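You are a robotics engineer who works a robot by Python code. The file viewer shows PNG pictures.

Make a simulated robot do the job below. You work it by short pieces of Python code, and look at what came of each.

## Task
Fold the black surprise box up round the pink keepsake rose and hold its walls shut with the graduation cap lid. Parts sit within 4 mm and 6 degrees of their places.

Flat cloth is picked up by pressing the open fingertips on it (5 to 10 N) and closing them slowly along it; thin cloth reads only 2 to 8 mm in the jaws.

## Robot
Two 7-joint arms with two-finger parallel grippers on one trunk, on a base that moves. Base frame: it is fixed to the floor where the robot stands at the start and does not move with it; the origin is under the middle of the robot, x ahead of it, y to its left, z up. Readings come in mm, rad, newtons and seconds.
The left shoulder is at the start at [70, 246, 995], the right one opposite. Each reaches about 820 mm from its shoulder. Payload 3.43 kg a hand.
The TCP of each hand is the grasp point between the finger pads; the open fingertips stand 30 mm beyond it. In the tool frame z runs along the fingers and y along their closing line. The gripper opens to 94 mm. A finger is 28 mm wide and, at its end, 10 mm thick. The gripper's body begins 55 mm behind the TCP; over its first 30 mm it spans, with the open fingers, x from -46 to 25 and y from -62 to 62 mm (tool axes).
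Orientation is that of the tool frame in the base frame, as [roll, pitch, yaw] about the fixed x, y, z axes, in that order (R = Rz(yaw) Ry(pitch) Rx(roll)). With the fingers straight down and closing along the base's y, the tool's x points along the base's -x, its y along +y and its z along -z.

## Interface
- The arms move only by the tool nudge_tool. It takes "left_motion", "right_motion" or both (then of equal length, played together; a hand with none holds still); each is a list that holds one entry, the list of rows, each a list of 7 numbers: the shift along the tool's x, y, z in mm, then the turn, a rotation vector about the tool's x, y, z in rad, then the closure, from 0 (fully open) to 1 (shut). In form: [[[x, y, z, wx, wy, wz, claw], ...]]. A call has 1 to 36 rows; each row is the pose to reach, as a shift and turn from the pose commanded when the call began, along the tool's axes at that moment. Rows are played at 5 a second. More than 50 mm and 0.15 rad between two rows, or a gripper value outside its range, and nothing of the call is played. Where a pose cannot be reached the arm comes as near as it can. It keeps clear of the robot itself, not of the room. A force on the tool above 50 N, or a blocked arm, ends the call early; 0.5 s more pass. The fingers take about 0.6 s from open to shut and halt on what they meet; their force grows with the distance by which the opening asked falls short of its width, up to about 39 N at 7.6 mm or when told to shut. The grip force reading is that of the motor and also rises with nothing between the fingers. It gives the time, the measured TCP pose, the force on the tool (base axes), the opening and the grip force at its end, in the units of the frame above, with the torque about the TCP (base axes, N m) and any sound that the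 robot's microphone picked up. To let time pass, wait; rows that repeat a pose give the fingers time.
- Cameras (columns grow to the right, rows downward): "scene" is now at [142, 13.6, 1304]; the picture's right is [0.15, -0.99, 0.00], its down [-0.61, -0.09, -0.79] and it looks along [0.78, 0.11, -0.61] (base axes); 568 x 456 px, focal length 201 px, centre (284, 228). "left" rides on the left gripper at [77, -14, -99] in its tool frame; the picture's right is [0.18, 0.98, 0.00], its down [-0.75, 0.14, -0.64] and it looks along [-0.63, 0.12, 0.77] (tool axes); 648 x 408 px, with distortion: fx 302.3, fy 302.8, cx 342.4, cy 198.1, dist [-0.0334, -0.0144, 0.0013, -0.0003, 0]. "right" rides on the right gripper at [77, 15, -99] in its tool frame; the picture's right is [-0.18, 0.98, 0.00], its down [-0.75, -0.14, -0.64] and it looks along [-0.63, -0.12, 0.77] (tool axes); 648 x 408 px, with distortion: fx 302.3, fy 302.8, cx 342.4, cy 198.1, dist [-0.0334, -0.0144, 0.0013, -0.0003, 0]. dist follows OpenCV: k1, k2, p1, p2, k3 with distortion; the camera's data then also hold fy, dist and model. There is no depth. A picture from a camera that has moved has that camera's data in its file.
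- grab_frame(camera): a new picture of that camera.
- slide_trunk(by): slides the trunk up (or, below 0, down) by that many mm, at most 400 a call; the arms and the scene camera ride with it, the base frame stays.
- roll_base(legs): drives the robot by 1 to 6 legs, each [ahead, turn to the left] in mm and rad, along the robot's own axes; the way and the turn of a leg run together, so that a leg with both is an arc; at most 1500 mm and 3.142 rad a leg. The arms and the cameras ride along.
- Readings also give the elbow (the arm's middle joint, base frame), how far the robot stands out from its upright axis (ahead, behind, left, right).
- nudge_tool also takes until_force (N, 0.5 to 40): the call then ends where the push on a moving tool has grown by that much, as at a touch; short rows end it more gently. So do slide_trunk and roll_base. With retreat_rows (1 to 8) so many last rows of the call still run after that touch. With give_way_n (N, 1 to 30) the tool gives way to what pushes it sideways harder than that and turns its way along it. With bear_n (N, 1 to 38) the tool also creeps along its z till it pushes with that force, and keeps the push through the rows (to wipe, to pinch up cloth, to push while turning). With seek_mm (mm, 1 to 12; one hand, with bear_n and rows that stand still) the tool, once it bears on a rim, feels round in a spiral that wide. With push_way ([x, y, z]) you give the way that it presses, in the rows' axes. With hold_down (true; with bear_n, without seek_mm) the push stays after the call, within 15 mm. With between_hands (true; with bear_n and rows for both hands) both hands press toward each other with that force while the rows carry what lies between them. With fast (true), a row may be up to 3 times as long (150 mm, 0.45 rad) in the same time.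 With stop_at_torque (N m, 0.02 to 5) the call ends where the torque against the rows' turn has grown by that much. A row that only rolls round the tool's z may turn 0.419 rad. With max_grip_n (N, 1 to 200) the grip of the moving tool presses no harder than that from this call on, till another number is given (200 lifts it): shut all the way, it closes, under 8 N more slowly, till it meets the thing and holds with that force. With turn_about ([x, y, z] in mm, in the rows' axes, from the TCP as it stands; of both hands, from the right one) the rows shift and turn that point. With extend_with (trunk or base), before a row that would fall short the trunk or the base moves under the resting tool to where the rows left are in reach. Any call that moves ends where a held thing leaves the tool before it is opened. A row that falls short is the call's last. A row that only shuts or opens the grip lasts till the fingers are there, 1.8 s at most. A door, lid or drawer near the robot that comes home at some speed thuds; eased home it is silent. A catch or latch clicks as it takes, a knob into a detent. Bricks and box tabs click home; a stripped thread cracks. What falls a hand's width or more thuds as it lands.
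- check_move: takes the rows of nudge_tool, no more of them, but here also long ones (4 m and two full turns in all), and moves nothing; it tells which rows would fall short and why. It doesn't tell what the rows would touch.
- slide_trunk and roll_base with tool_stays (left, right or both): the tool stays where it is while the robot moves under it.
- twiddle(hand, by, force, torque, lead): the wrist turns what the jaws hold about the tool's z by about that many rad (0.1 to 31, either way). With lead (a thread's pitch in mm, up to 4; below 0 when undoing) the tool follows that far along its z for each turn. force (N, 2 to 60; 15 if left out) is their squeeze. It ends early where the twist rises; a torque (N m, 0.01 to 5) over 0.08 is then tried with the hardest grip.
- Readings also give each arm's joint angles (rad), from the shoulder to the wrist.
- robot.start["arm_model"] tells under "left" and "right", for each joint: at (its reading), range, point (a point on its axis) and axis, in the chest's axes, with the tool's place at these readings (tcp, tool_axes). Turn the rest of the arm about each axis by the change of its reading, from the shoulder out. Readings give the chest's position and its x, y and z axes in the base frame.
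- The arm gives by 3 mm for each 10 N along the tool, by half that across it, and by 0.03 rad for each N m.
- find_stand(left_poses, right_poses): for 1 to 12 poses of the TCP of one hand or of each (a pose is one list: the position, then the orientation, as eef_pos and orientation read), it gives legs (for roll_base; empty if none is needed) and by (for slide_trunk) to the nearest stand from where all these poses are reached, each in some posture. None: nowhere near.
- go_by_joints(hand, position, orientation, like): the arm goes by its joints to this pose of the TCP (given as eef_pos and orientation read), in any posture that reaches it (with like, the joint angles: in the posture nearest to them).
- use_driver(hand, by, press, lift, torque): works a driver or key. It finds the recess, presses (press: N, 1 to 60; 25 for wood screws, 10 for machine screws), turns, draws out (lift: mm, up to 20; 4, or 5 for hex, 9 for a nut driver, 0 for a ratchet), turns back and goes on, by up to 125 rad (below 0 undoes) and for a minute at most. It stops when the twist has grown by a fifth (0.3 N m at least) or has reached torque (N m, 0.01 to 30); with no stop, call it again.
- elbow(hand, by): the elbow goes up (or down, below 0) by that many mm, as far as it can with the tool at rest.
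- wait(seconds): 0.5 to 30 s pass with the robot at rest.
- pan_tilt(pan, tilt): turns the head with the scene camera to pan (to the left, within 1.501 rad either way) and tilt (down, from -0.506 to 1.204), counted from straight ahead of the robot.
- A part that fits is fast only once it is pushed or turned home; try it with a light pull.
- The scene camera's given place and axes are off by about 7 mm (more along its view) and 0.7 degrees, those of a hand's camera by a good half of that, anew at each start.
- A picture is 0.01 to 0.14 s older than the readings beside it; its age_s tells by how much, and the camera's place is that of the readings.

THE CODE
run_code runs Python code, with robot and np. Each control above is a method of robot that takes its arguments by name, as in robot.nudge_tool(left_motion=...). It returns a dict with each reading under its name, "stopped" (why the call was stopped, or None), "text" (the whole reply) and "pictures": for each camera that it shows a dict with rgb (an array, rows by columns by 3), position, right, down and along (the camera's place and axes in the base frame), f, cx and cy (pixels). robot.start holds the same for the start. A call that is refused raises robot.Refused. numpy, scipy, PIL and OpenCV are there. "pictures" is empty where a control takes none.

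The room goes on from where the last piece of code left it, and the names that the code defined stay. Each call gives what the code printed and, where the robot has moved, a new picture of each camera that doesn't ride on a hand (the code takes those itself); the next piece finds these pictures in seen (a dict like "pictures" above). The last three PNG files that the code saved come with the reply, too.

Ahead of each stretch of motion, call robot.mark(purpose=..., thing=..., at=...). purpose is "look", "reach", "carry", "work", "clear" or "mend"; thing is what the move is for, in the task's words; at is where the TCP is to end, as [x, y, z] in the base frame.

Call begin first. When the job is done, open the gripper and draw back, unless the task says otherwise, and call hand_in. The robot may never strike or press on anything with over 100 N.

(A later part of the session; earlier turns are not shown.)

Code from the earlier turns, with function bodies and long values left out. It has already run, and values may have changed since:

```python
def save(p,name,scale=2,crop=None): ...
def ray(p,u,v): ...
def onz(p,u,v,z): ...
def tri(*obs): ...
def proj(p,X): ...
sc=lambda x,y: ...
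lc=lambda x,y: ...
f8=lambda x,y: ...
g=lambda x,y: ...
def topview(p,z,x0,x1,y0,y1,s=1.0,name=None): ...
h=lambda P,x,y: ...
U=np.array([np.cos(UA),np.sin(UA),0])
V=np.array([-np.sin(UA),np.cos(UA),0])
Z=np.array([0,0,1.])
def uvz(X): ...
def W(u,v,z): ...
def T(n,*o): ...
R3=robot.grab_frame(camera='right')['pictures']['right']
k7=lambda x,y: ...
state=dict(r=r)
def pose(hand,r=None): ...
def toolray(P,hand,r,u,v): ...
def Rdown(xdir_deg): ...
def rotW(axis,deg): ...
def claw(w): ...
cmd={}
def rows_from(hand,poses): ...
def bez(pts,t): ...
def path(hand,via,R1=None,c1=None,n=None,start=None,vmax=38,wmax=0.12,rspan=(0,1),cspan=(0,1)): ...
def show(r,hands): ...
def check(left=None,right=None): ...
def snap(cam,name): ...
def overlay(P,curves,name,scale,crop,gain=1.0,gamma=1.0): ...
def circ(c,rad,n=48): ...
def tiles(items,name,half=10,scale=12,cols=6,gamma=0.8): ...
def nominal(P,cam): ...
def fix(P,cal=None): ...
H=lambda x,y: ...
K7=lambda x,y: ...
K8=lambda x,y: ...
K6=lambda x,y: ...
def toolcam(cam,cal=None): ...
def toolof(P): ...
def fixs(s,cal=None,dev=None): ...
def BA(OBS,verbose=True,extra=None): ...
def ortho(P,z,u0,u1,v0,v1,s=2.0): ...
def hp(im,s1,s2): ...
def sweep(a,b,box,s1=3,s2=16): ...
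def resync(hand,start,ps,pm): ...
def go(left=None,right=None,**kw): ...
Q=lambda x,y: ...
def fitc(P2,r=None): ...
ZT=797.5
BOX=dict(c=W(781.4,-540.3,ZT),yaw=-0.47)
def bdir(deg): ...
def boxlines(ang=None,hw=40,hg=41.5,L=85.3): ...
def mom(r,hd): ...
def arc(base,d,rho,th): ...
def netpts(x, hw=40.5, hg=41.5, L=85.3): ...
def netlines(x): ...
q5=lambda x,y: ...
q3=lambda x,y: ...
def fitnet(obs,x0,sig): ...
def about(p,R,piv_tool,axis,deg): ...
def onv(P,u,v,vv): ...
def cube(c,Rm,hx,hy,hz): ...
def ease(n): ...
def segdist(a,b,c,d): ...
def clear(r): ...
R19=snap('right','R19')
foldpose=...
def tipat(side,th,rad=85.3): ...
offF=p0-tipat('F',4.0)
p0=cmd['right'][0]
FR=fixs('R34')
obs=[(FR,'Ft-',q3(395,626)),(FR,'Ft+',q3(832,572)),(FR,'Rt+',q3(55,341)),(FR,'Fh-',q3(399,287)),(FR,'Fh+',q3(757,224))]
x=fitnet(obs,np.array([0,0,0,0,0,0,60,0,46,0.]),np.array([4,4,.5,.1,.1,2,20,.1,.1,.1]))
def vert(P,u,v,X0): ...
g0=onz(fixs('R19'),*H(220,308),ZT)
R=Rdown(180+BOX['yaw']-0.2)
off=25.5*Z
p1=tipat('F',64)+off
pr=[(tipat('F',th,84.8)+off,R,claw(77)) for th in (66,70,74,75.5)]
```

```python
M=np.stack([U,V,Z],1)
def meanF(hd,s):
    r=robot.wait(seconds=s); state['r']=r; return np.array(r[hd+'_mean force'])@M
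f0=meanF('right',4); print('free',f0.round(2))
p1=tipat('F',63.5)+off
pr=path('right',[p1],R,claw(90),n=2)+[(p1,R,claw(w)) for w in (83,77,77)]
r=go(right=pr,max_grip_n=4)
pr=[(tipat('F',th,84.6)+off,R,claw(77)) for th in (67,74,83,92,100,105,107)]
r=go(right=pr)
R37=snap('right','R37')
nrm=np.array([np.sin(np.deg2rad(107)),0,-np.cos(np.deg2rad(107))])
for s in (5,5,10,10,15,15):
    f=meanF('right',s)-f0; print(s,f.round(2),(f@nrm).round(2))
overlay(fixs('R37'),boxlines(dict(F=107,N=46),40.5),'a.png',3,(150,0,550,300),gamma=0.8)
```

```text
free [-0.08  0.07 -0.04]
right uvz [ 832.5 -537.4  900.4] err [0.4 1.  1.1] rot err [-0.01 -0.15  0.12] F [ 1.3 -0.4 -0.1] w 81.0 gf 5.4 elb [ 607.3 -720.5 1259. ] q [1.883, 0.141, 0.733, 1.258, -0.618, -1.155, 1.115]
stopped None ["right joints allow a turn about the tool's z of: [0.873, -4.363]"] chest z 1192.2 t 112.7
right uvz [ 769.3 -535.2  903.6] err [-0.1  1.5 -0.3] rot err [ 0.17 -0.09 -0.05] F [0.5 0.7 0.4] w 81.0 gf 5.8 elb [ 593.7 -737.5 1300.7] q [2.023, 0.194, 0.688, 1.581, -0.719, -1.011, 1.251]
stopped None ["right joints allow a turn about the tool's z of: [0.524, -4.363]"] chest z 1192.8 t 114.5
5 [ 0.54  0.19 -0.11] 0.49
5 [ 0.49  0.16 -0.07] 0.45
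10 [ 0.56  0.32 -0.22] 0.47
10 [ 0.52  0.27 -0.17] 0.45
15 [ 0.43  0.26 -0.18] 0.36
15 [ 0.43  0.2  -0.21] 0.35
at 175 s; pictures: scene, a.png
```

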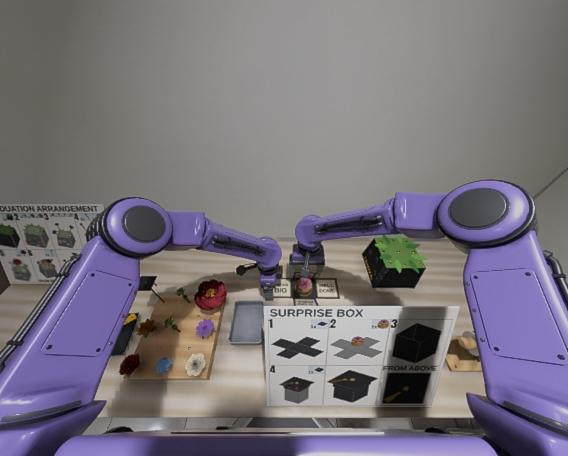

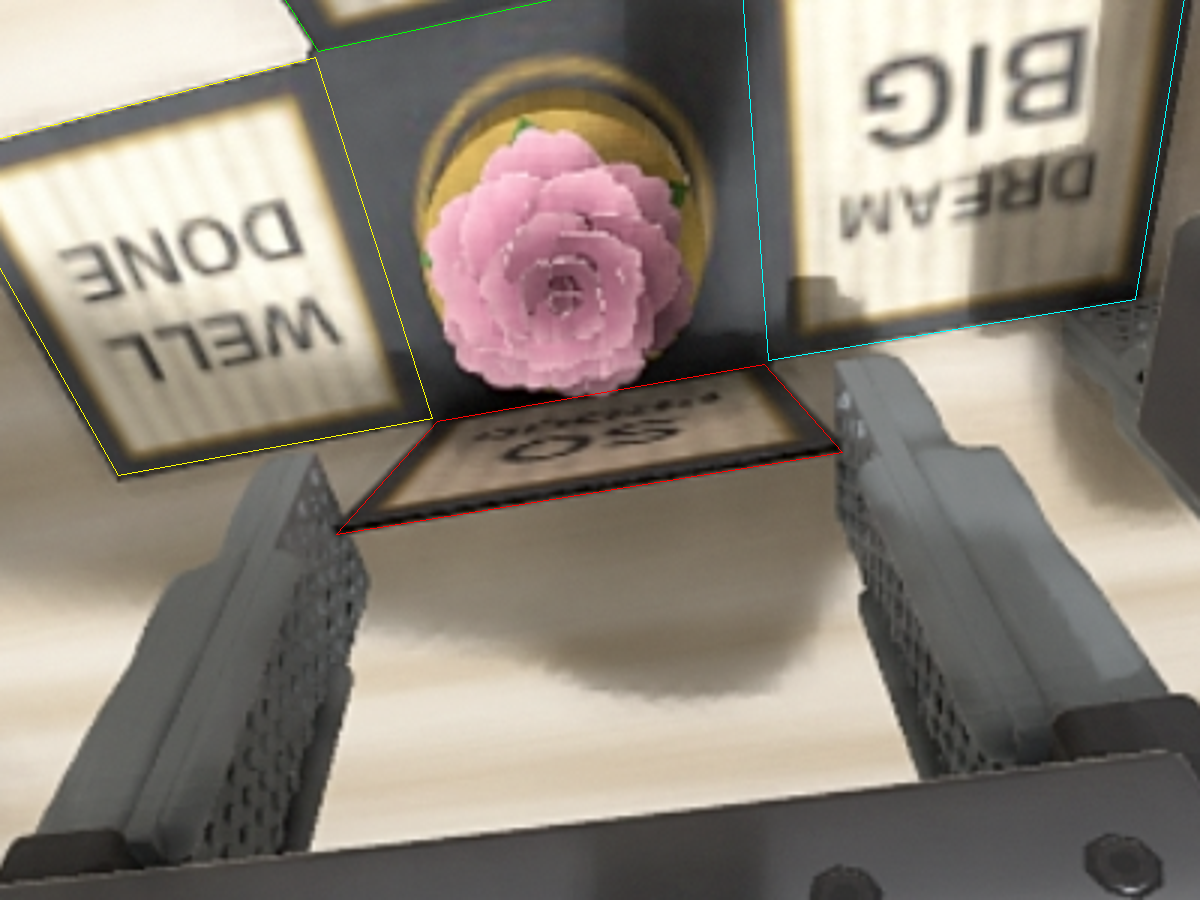

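```python
import time
t0=time.time()
for s in (20,20,20):
    f=meanF('right',s)-f0; print(s,f.round(2),(f@nrm).round(2),(np.array(state['r']['left_mean force'])@M).round(2))
print(time.time()-t0)
```

```text
20 [ 0.4   0.23 -0.15] 0.34 [-0.58  0.18  3.62]
20 [ 0.44  0.21 -0.17] 0.37 [-0.51 -0.03  3.66]
20 [ 0.44  0.2  -0.17] 0.37 [-0.43  0.08  3.65]
28.970224618911743
at 235 s; pictures: scene
```

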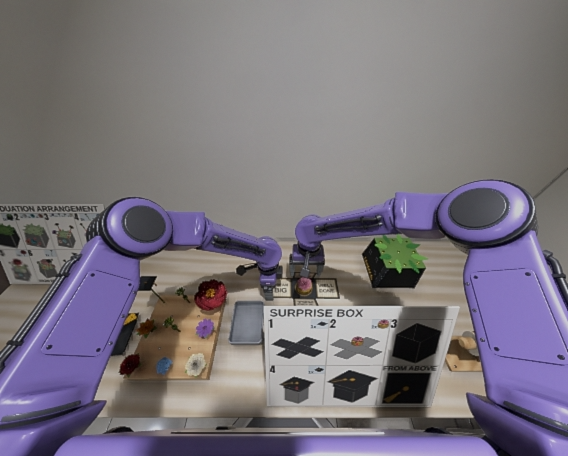

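```python
pr=[(tipat('F',th,84.6)+off,R,claw(77)) for th in (104,98,92,88)]
r=go(right=pr)
r=go(right=[(pr[-1][0],R,claw(90))]*2)
R38=snap('right','R38'); L38=snap('left','L38')
overlay(fixs('R38'),[boxlines(dict(F=a),40.5)[0] for a in (64,70,75,80)],'b.png',3,(150,0,550,300),gamma=0.8)
overlay(fixs('L38'),[boxlines(dict(N=a),40.5)[2] for a in (40,46)],'c.png',5,(100,220,300,380),gamma=0.7)
```

```text
right uvz [ 796.6 -535.6  908.2] err [-0.4  1.8  0.7] rot err [-0.22  0.06  0.3 ] F [-1.1  0.7  0.3] w 81.0 gf 6.0 elb [ 598.7 -735.1 1280.4] q [1.967, 0.185, 0.723, 1.447, -0.67, -1.1, 1.197]
stopped None ["right joints allow a turn about the tool's z of: [0.349, -4.538]"] chest z 1192.3 t 235.7
right uvz [ 796.7 -535.6  908.3] err [-0.3  1.8  0.8] rot err [-0.16 -0.03  0.3 ] F [ 0.1 -0.3 -0.4] w 89.9 gf 0.0 elb [ 596.2 -733.8 1280.6] q [1.967, 0.187, 0.724, 1.449, -0.672, -1.1, 1.199]
stopped None ["right joints allow a turn about the tool's z of: [0.349, -4.538]"] chest z 1192.3 t 236.5
at 237 s; pictures: scene, b.png, c.png
```

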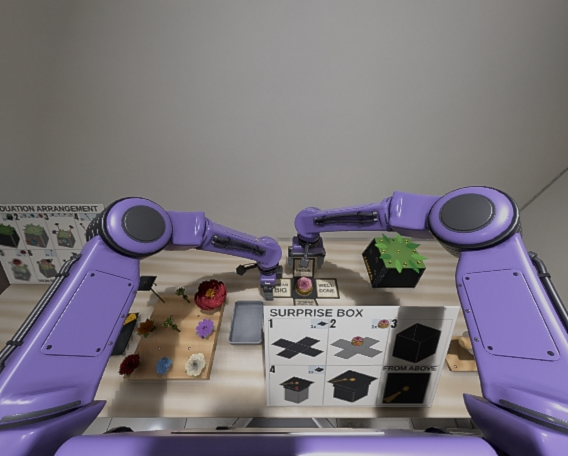

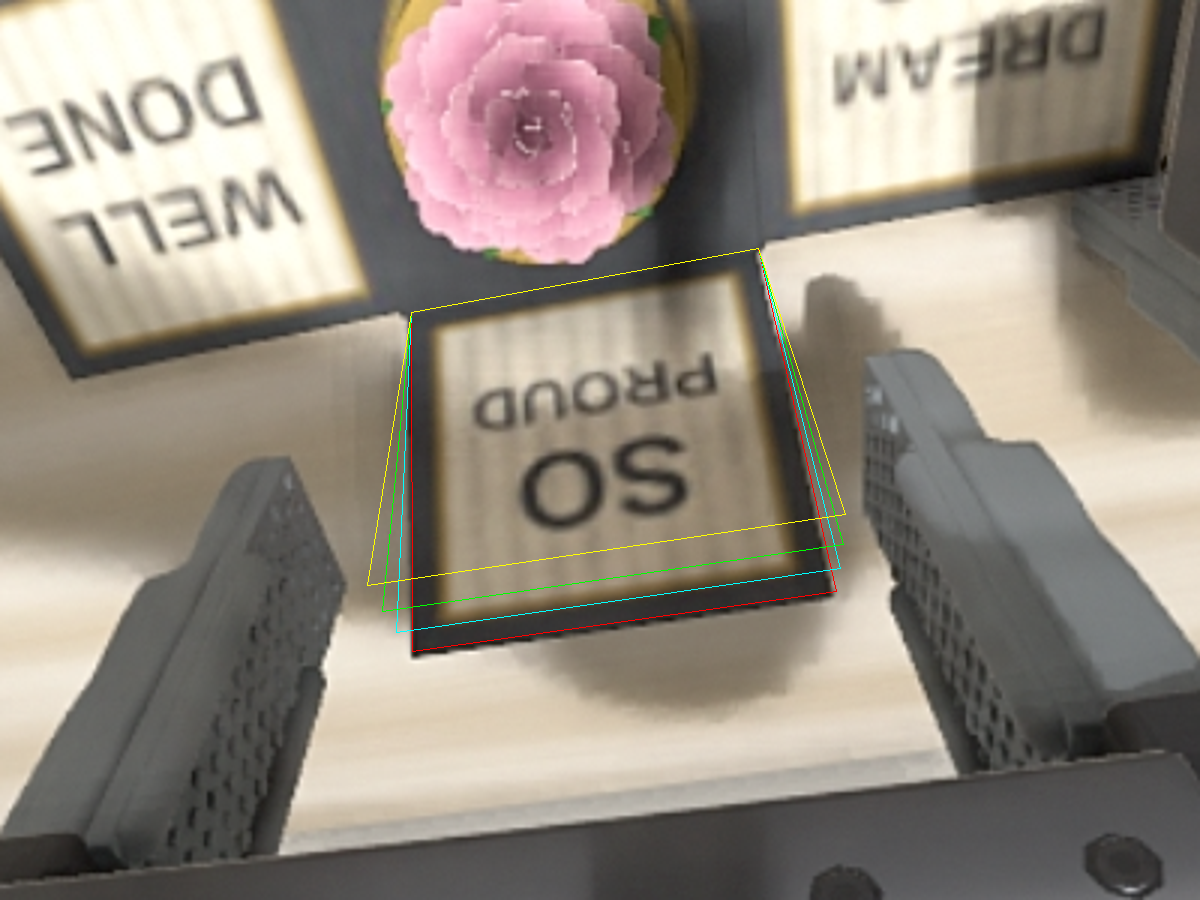

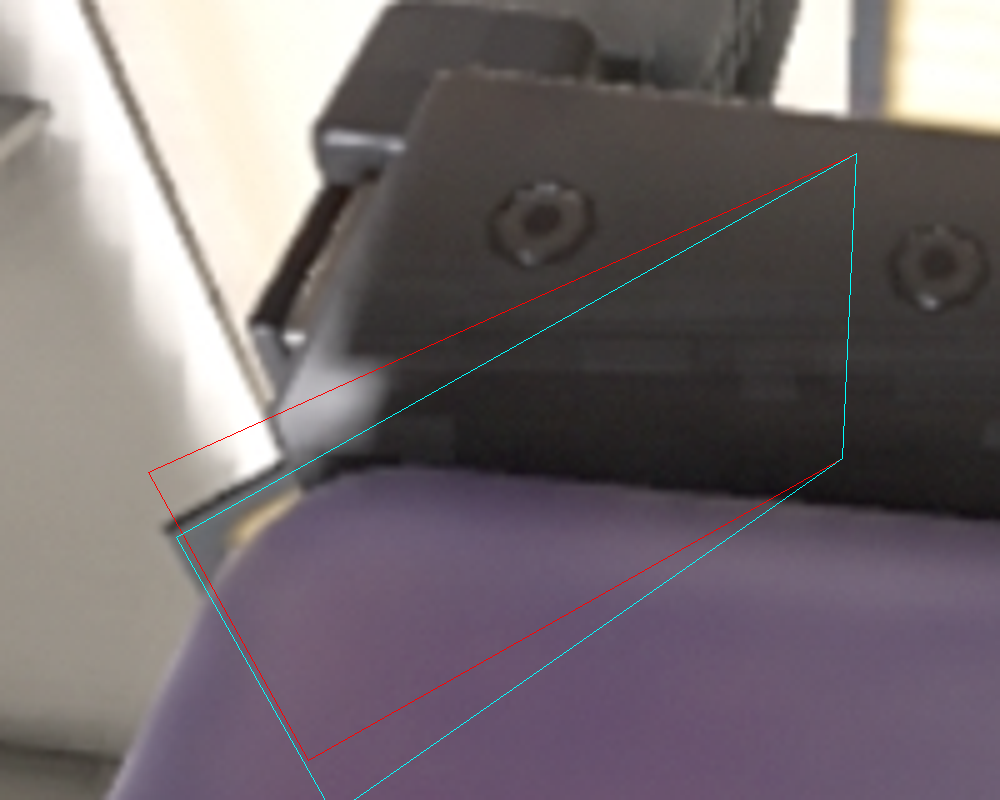

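```python
# rose profile from views taken earlier (box pose as it was then)
c0=W(893,-69.5,ZT)
cur=lambda c:[circ(c+20*Z,28),circ(c+30*Z,24),circ(c+38*Z,16)]
overlay(fixs('L5'),cur(W(892.5,-69.5,ZT)),'a.png',4,(410,0,620,160),gamma=0.7)
cc=W(809.5,-538.5,ZT)
overlay(fixs('R22'),cur(cc),'b.png',8,(310,145,420,250),gamma=0.7)
overlay(fixs('R19'),cur(W(807,-539.8,ZT)),'c.png',10,(335,120,425,210),gamma=0.7)
print('tray',uvz(onz(fixs('L26'),*H(375,266),822)),uvz(onz(fixs('L26'),*H(402,235),822)),uvz(onz(fixs('L26'),*H(445,190),ZT)))
T('tray rim',(fixs('L26'),*H(390,258)),(fixs('L21'),*H(105,207)))
```

```text
tray [ 681.7 -398.1  822. ] [ 688.3 -390.2  822. ] [ 689.2 -390.4  797.5]
tray rim [788.9  65.7 825.7] [0.3, 0.3] uvz [ 686.7 -393.9  825.7]
at 237 s; pictures: a.png, b.png, c.png
```

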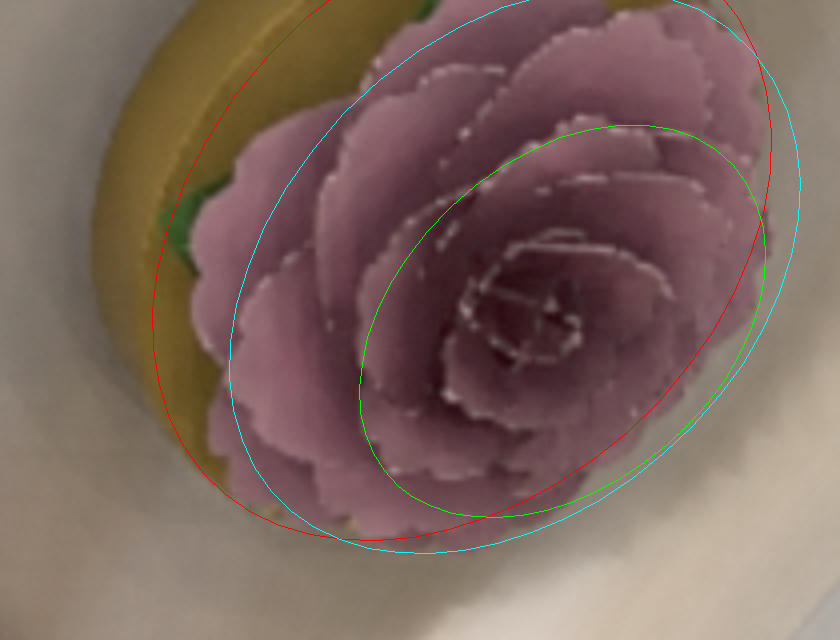

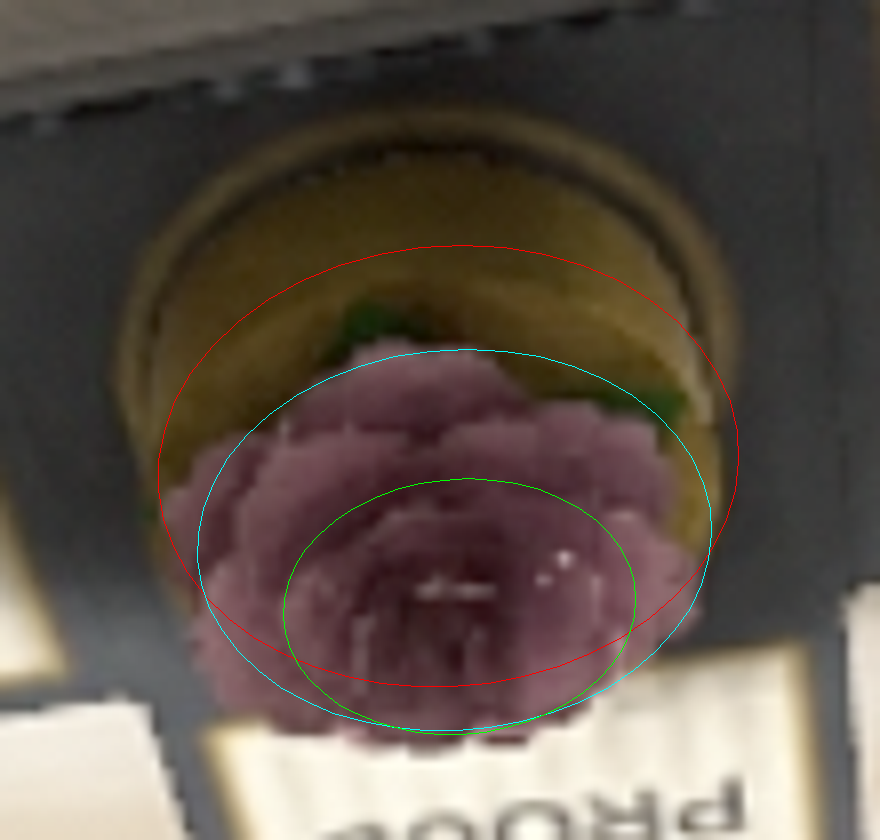

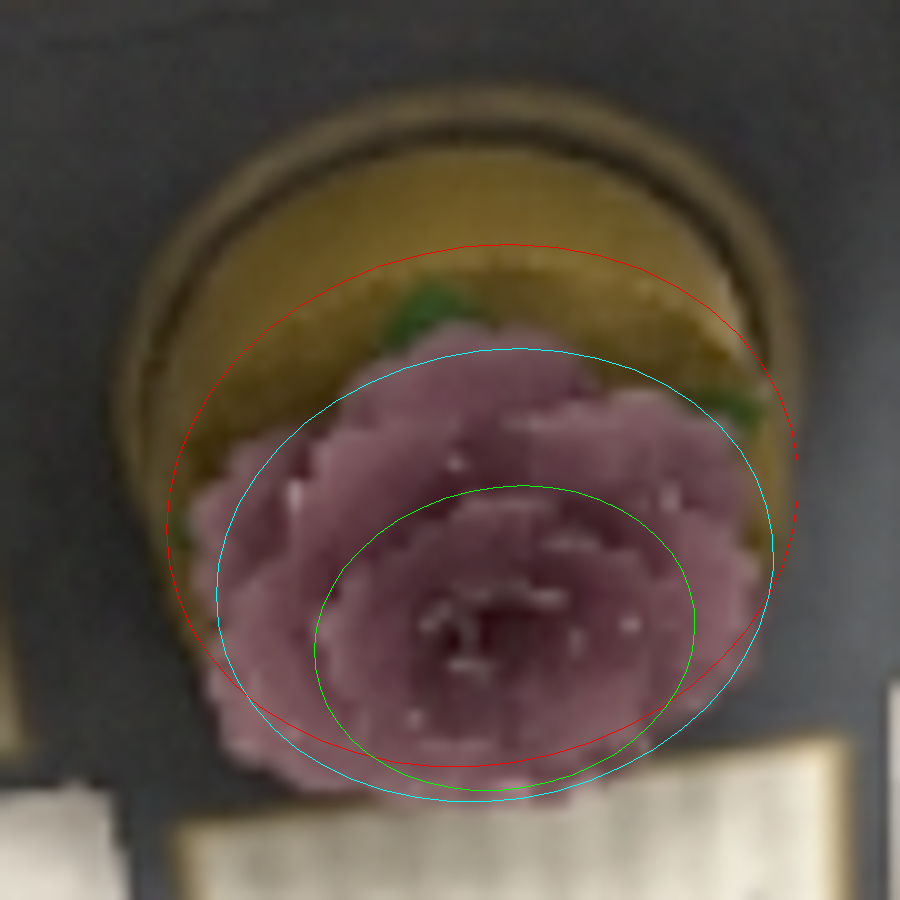

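```python
pL,RL,cL=cmd['left']; sh=18*U+42*V
pl=[(pL+2.2*Z,RL,cL)]+[(pL+2.2*Z+18*U*min(1,1.6*e)+42*V*e,RL,cL) for e in ease(7)]
BOX['c']=BOX['c']+sh
tgt=BOX['c']+126.3*bdir(270)+(32.3+16)*Z
robot.mark(purpose="reach",thing="right wall of the black surprise box",at=list(tgt))
pR=cmd['right'][0]
pr=path('right',[pR+25*Z-25*V,W(765,-620,945),tgt+50*Z,tgt],Rdown(270+BOX['yaw']-0.2),0.0,rspan=(0.0,0.85),wmax=0.135)
print(len(pr),[uvz(q[0]).tolist() for q in pr]); print(check(left=pl+[pl[-1]]*(len(pr)-len(pl)),right=pr))
```

```text
18 [[796.8, -540.5, 910.4], [796.2, -545.0, 914.0], [794.8, -550.9, 917.8], [792.8, -558.1, 921.4], [789.9, -566.3, 924.4], [786.4, -575.5, 926.3], [782.4, -585.2, 926.4], [778.2, -595.0, 924.0], [774.2, -603.8, 918.5], [771.2, -610.5, 910.2], [769.2, -615.0, 900.5], [768.1, -617.7, 890.3], [767.5, -619.2, 880.5], [767.2, -619.9, 871.3], [767.1, -620.3, 863.0], [767.1, -620.4, 855.9], [767.2, -620.4, 850.1], [767.2, -620.4, 845.8]]
every row is in reach
at 237 s; pictures: scene
```

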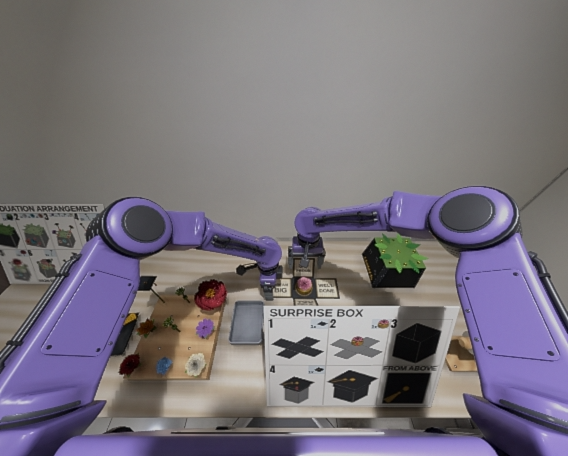

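```python
r=go(left=pl,right=pr); clear(r)
p0,R,c0=cmd['left']
r=go(left=[(p0-1.8*Z,R,c0)]*3,bear_n=4,hold_down=True); print(mom(r,'left'),r.get('left_mean force'))
cmd['left'][0][2]=828.8
R39=snap('right','R39'); L39=snap('left','L39'); print(uvz(toolof(R39)[0]))
overlay(fixs('R39'),boxlines(dict(N=45,F=63.5),40.5),'a.png',3,(150,0,550,300),gamma=0.7)
overlay(fixs('L39'),boxlines(dict(N=45,F=63.5),40.5),'b.png',2,(0,0,648,408),gamma=0.8)
```

```text
left uvz [ 771.  -370.3  829.6] err [ 1.2 -0.8 -1.4] rot err [-0.1   0.03  0.13] F [ 0.7 -0.2 -0.7] w 80.7 gf 10.4 elb [ 613.6 -192.2 1254.8] q [1.88, 0.115, 0.59, 1.48, -0.752, -0.862, -0.421]
right uvz [ 767.1 -619.9  844.9] err [-0.1  0.5 -0.9] rot err [-0.    0.11  0.25] F [-0.5  0.6 -0.8] w 93.6 gf 0.1 elb [ 583.2 -831.  1219.7] q [1.749, 0.545, 0.88, 1.613, -1.103, -1.143, -0.276]
stopped None ["left joints allow a turn about the tool's z of: [2.793, -3.142]", "right joints allow a turn about the tool's z of: [4.538, -2.793]"] chest z 1192.1 t 240.5
left board clearance (axis): upper 280.0 fore 182.0 hand 209.0
right board clearance (axis): upper 153.0 fore 119.0 hand 199.0
left uvz [ 770.8 -370.3  829.3] err [ 0.9 -0.8  0.1] rot err [ 0.14 -0.23  0.07] F [ 0.4 -0.9  3.5] w 80.7 gf 10.7 elb [ 613.4 -192.5 1254.4] q [1.88, 0.112, 0.586, 1.48, -0.759, -0.852, -0.417]
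stopped None ["left joints allow a turn about the tool's z of: [2.793, -3.142]"] chest z 1192.6 t 241.3
[-50.8 120.1 -10. ] [-1.21, 0.22, 5.98]
[ 768.4 -620.5  845.5]
at 241 s; pictures: scene, a.png, b.png
```

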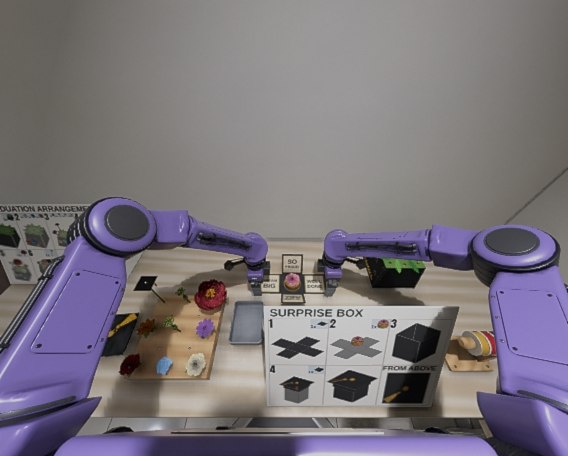

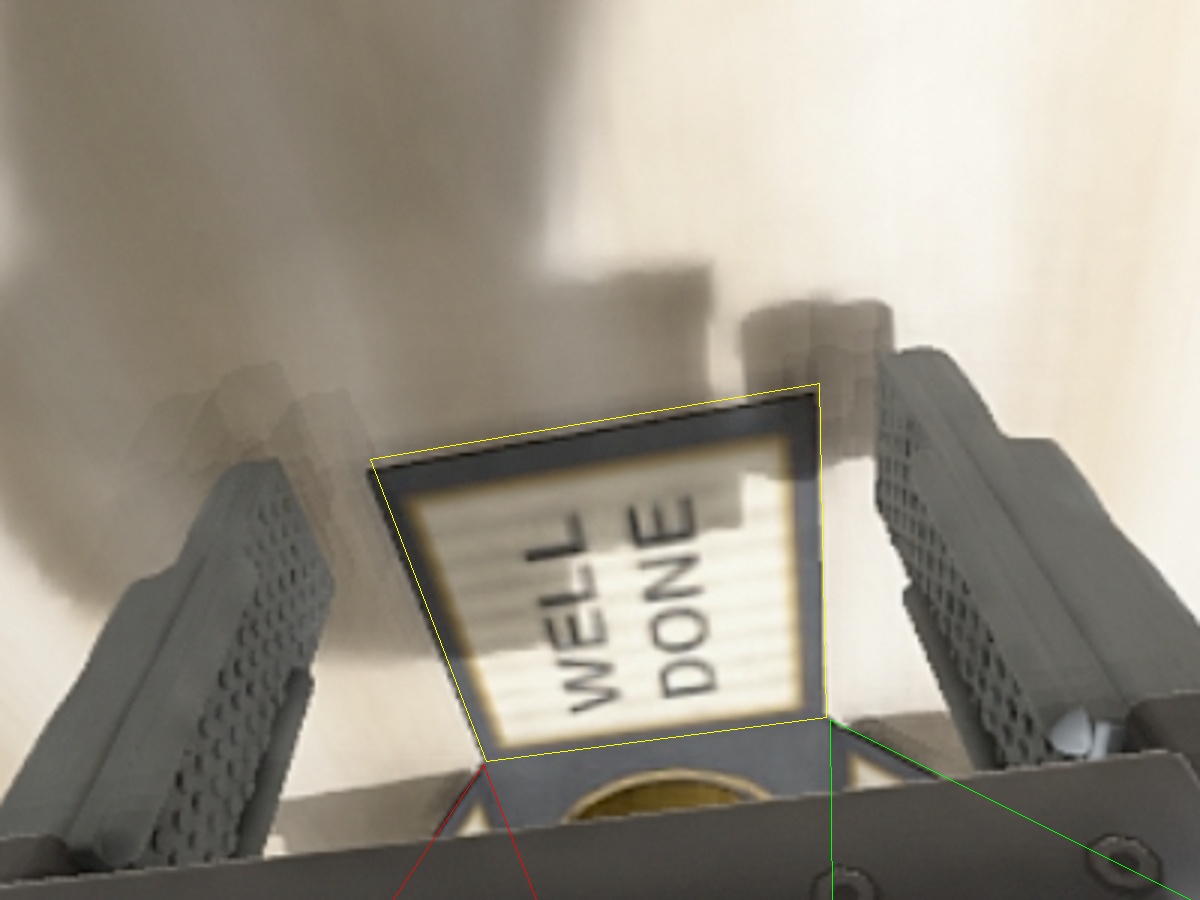

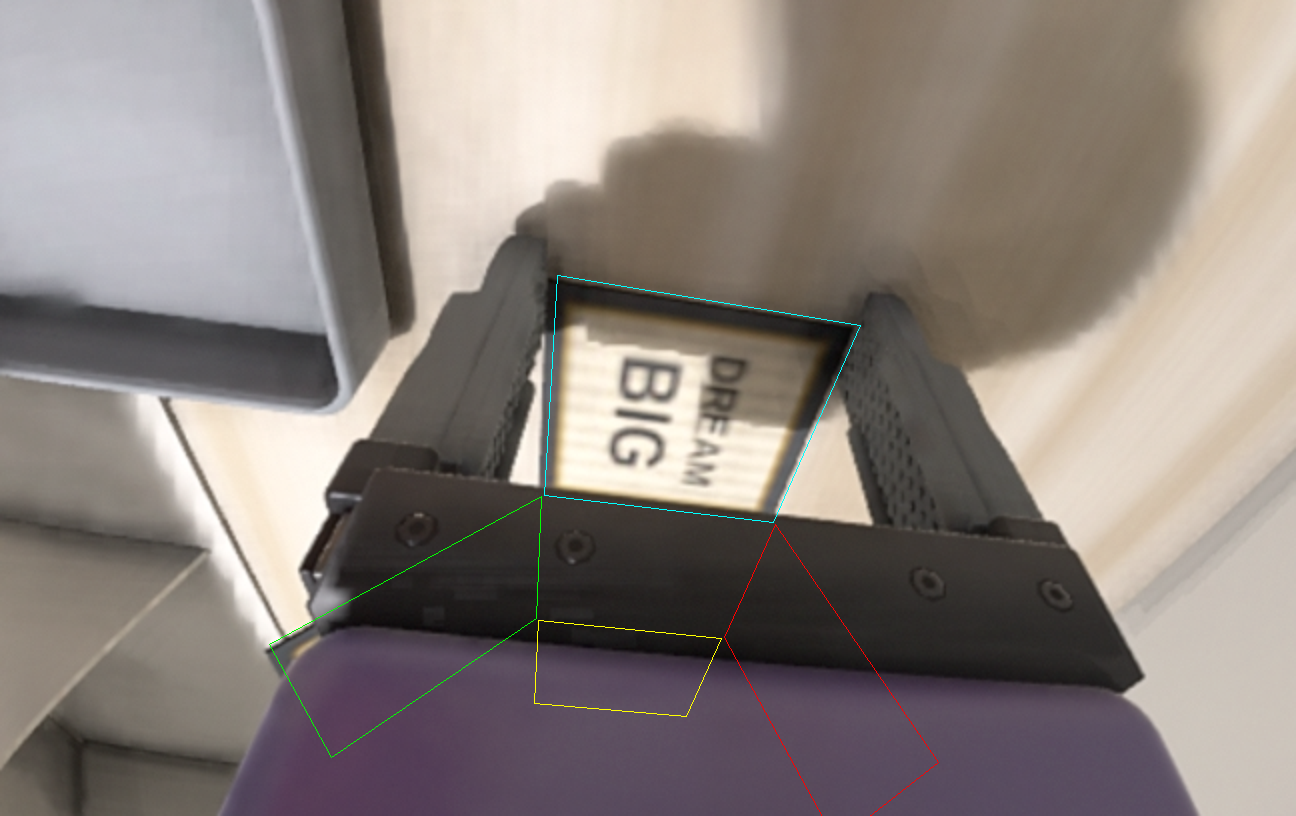

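```python
FR=fixs('R39'); p,R=toolof(R39)
A_=onz(FR,*q3(366,470),ZT); B_=onz(FR,*q3(818,392),ZT); m=(A_+B_)/2
yaw=np.rad2deg(np.arctan2((A_-B_)@V,(A_-B_)@U)); print(uvz(A_),uvz(B_),(R.T@(m-p)).round(1),yaw)
BOX['yaw']=0.5*(yaw+BOX['yaw']); BOX['c']=m-126.8*bdir(270); print(uvz(BOX['c']),BOX['yaw'])
p1=m-1.5*bdir(270)-0.4*U; p1[2]=832.2; R2=Rdown(270+BOX['yaw']-0.2)
r=go(right=[(p1+6*Z,R2,0),(p1+1*Z,R2,claw(90))])
r=go(right=[(p1-1.5*Z,R2,claw(87))]*4,bear_n=5,max_grip_n=8)
print(mom(r,'right'),r.get('right_mean force'),r['left_contact_force'])
```

```text
[ 809.2 -620.   797.5] [ 727.  -618.3  797.5] [-1.4  0.2 48. ] -1.2066762980399508
[ 771.1 -492.4  797.5] -1.3757123390173107
right uvz [ 767.6 -617.9  833.7] err [-0.1 -0.2  0.5] rot err [-0.    0.11 -0.03] F [-0.1  0.4 -0.4] w 89.8 gf 0.0 elb [ 586.2 -824.4 1213.1] q [1.723, 0.524, 0.873, 1.588, -1.117, -1.117, -0.281]
stopped None ["right joints allow a turn about the tool's z of: [4.538, -2.793]"] chest z 1192.5 t 242.4
right uvz [ 767.2 -615.4  829.9] err [-0.5  2.3 -0.8] rot err [ 0.06  0.01 -0.03] F [-1.7 -0.4  5.5] w 86.9 gf 0.1 elb [ 586.7 -821.3 1209.4] q [1.716, 0.517, 0.869, 1.58, -1.121, -1.108, -0.284]
stopped None ["right joints allow a turn about the tool's z of: [4.538, -2.793]"] chest z 1192.5 t 243.7
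[ -22.5 -191.   -50. ] [0.25, 0.06, 5.07] [0.3, 0.1, 2.7]
at 244 s; pictures: scene
```

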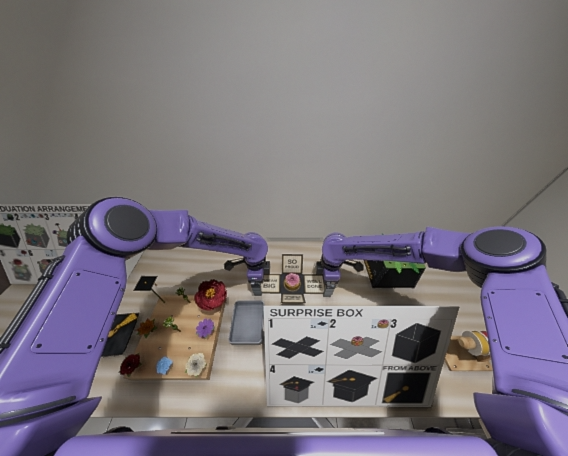

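```python
p0,R,c0=cmd['right']; p0=p0.copy(); p0[2]=828.6; cmd['right'][0]=p0
R=rotW(V,-0.17)@R
r=go(right=[(p0,R,claw(w)) for w in (86,83,80,77,77,77)],bear_n=4,max_grip_n=7)
print(mom(r,'right'),r.get('right_mean force'))
R40=snap('right','R40'); FR=fixs('R40'); pa,Ra=toolof(R40); print(uvz(pa))
overlay(FR,boxlines(dict(N=45,F=63.5),40.5),'b.png',3,(150,0,550,300),gamma=0.7)
if 79.5<r['right_grip_width']<82:
    p0=p0.copy(); p0[2]=828.7; cmd['right']=[p0,R,claw(77)]; RR=R
    baseR=p0.copy(); baseR[2]=829.6; dR=bdir(270); axR=np.cross(dR,Z)
    robot.mark(purpose="work",thing="right wall of the black surprise box",at=list(foldpose(baseR,dR,113,6)))
    pr=[(*about(foldpose(baseR,dR,th,s),R,(2,0,32),axR,tl),claw(77)) for th,s,tl in ((1,0,.5),(4,.2,3),(8,.5,6),(13,.8,9),(19,1.2,11),(25,1.8,10),(32,2.5,7),(39,3.4,3),(45,4.2,0))]
    r=go(right=pr,max_grip_n=6)
    print(mom(r,'right'),r['left_contact_force'],r['left_grip_width'])
R41=snap('right','R41'); L41=snap('left','L41')
overlay(fixs('R41'),boxlines(dict(N=45,F=63.5,R=45),40.5),'a.png',3,(150,0,550,300),gamma=0.8)
overlay(fixs('L41'),boxlines(dict(N=45,F=63.5,R=45),40.5),'c.png',2,(0,0,648,408),gamma=0.8)
```

```text
right uvz [ 767.  -615.4  829.9] err [-0.7  2.3  1.3] rot err [-0.04  0.15  0.08] F [ 1.6 -0.3  5.2] w 80.7 gf 8.2 elb [ 586.7 -821.3 1209.4] q [1.717, 0.517, 0.867, 1.581, -1.122, -1.105, -0.286]
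stopped None ["right joints allow a turn about the tool's z of: [4.538, -2.793]"] chest z 1192.6 t 245.6
[-12.8  69.5  20. ] [-0.08, -0.33, 3.96]
[ 767.8 -617.5  829.4]
right uvz [ 768.9 -588.6  887.3] err [0.5 1.1 0.4] rot err [-0.21 -0.11  0.2 ] F [-0.3 -1.  -0.2] w 80.7 gf 7.9 elb [ 587.4 -815.9 1248.6] q [1.836, 0.483, 0.897, 1.639, -1.011, -1.206, -0.213]
stopped None ["right joints allow a turn about the tool's z of: [4.189, -2.967]"] chest z 1193.0 t 247.8
[-38.6  14.5 -40. ] [-2.2, 1.3, 3.9] 80.7
at 248 s; pictures: scene, b.png, a.png, c.png
```

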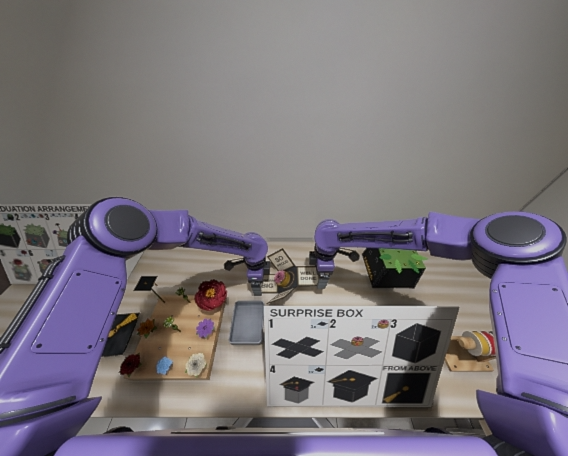

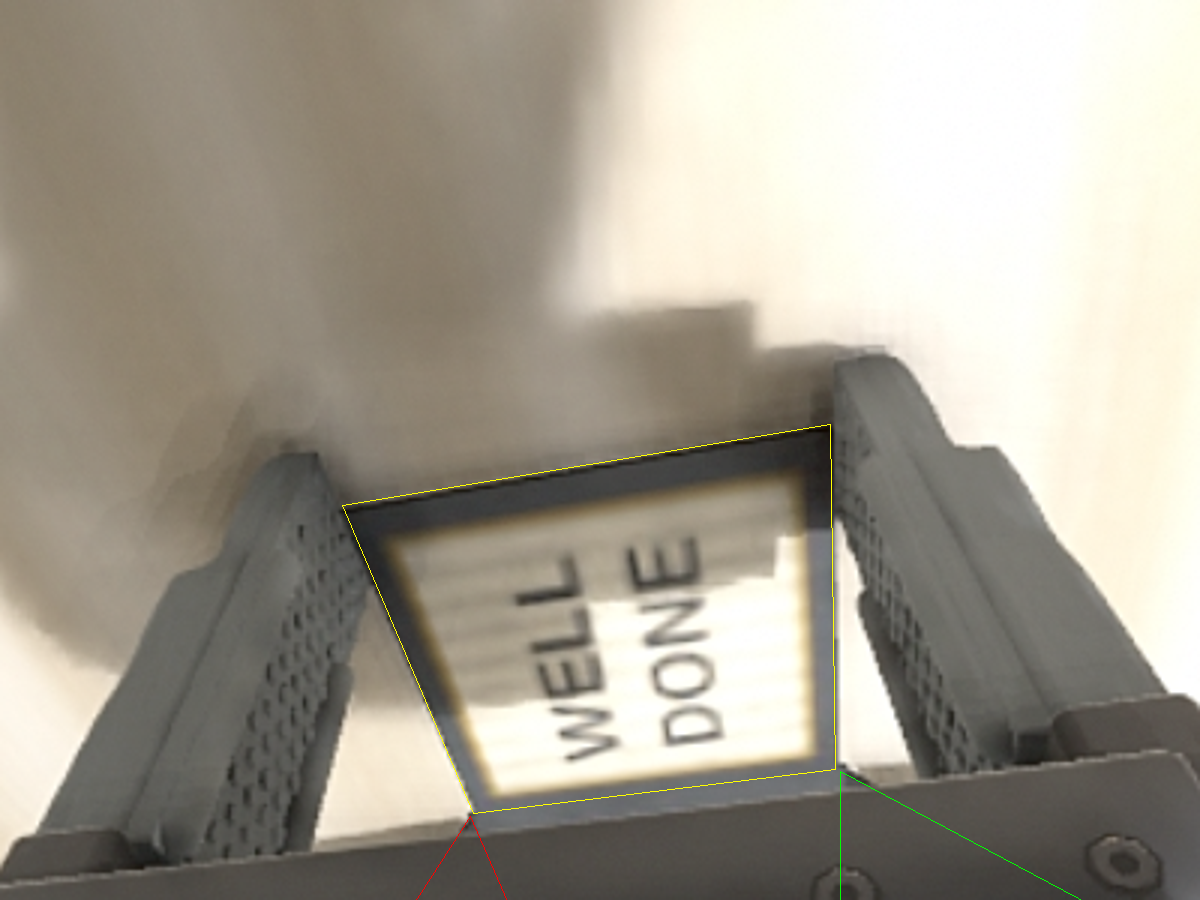

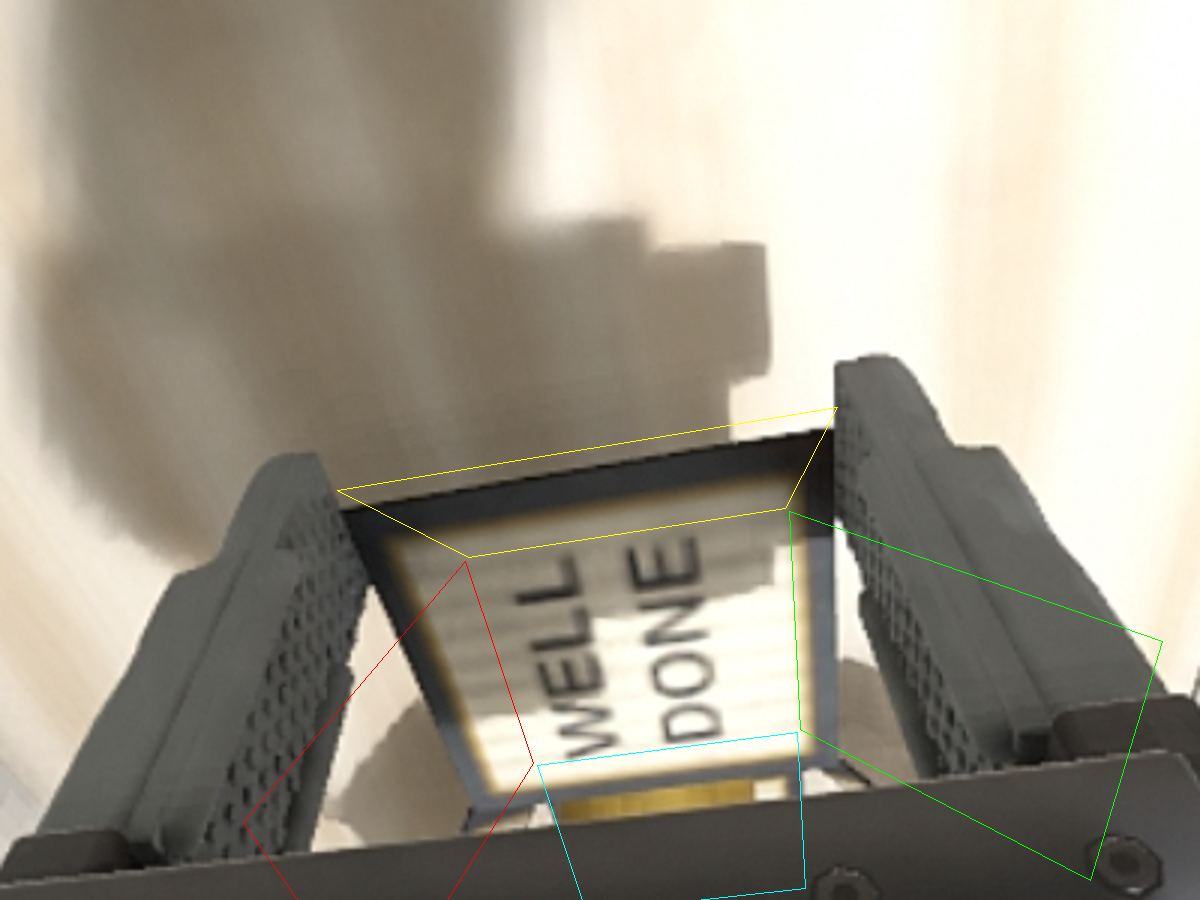

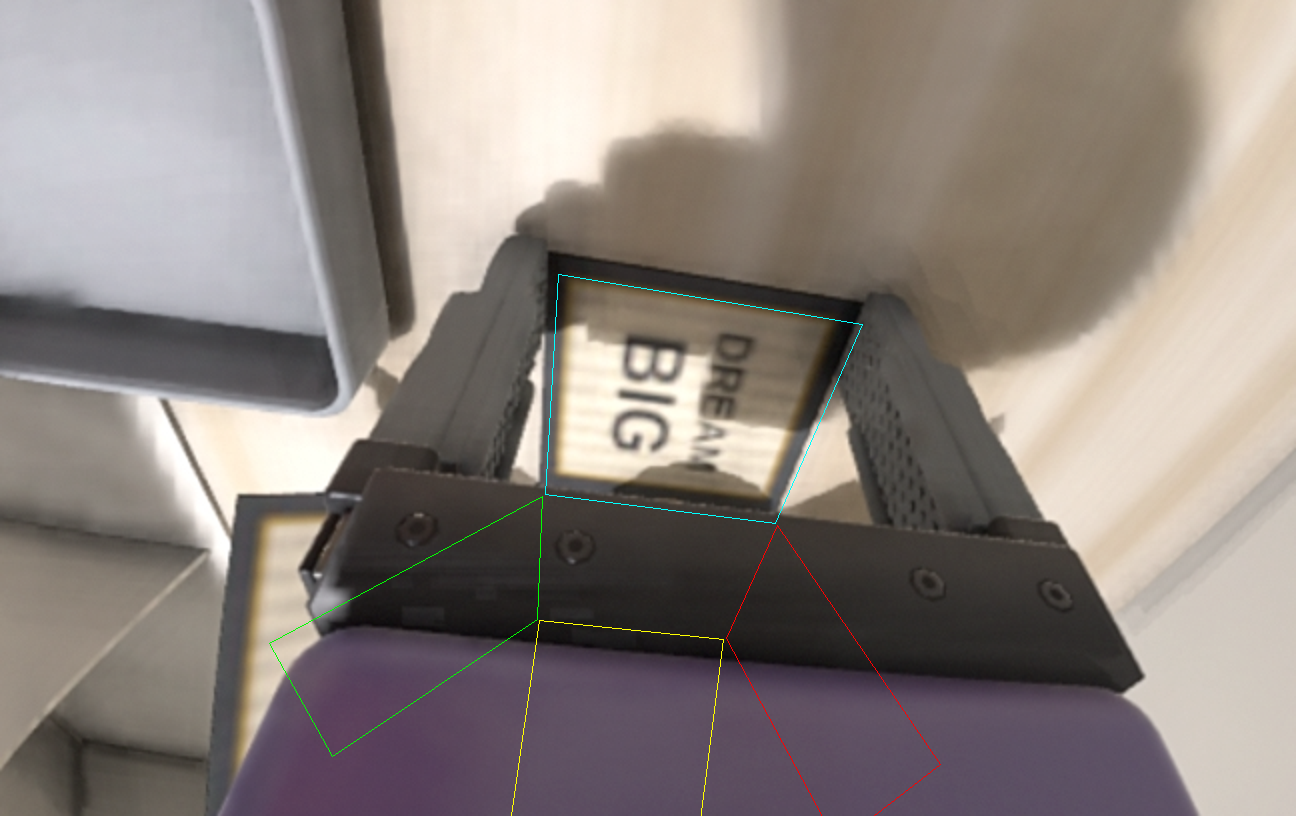

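```python
S41=snap('scene','S41')
def chain(phi,thR,dv=0):
    # L hinge fixed (shifted dv), base tilted by phi, R flap at thR to the table
    hL=BOX['c']+(41.5+dv)*bdir(90); e=np.cos(np.deg2rad(phi))*bdir(270)+np.sin(np.deg2rad(phi))*Z; hR=hL+83*e
    tR=hR+85.3*(np.cos(np.deg2rad(thR))*bdir(270)+np.sin(np.deg2rad(thR))*Z); t=40.5*bdir(0)
    return [np.array([hL+t,hR+t,hR-t,hL-t,hL+t]),np.array([hR+t,tR+t,tR-t,hR-t])]
overlay(fixs('S41'),chain(44,0,4),'a.png',12,(245,235,345,310),gamma=0.7)
overlay(fixs('S41'),[],'b.png',12,(245,235,345,310),gamma=0.7)
overlay(fixs('R41'),chain(44,0,4),'c.png',4,(200,170,480,300),gamma=0.7)
```

```text
at 248 s; pictures: a.png, b.png, c.png
```

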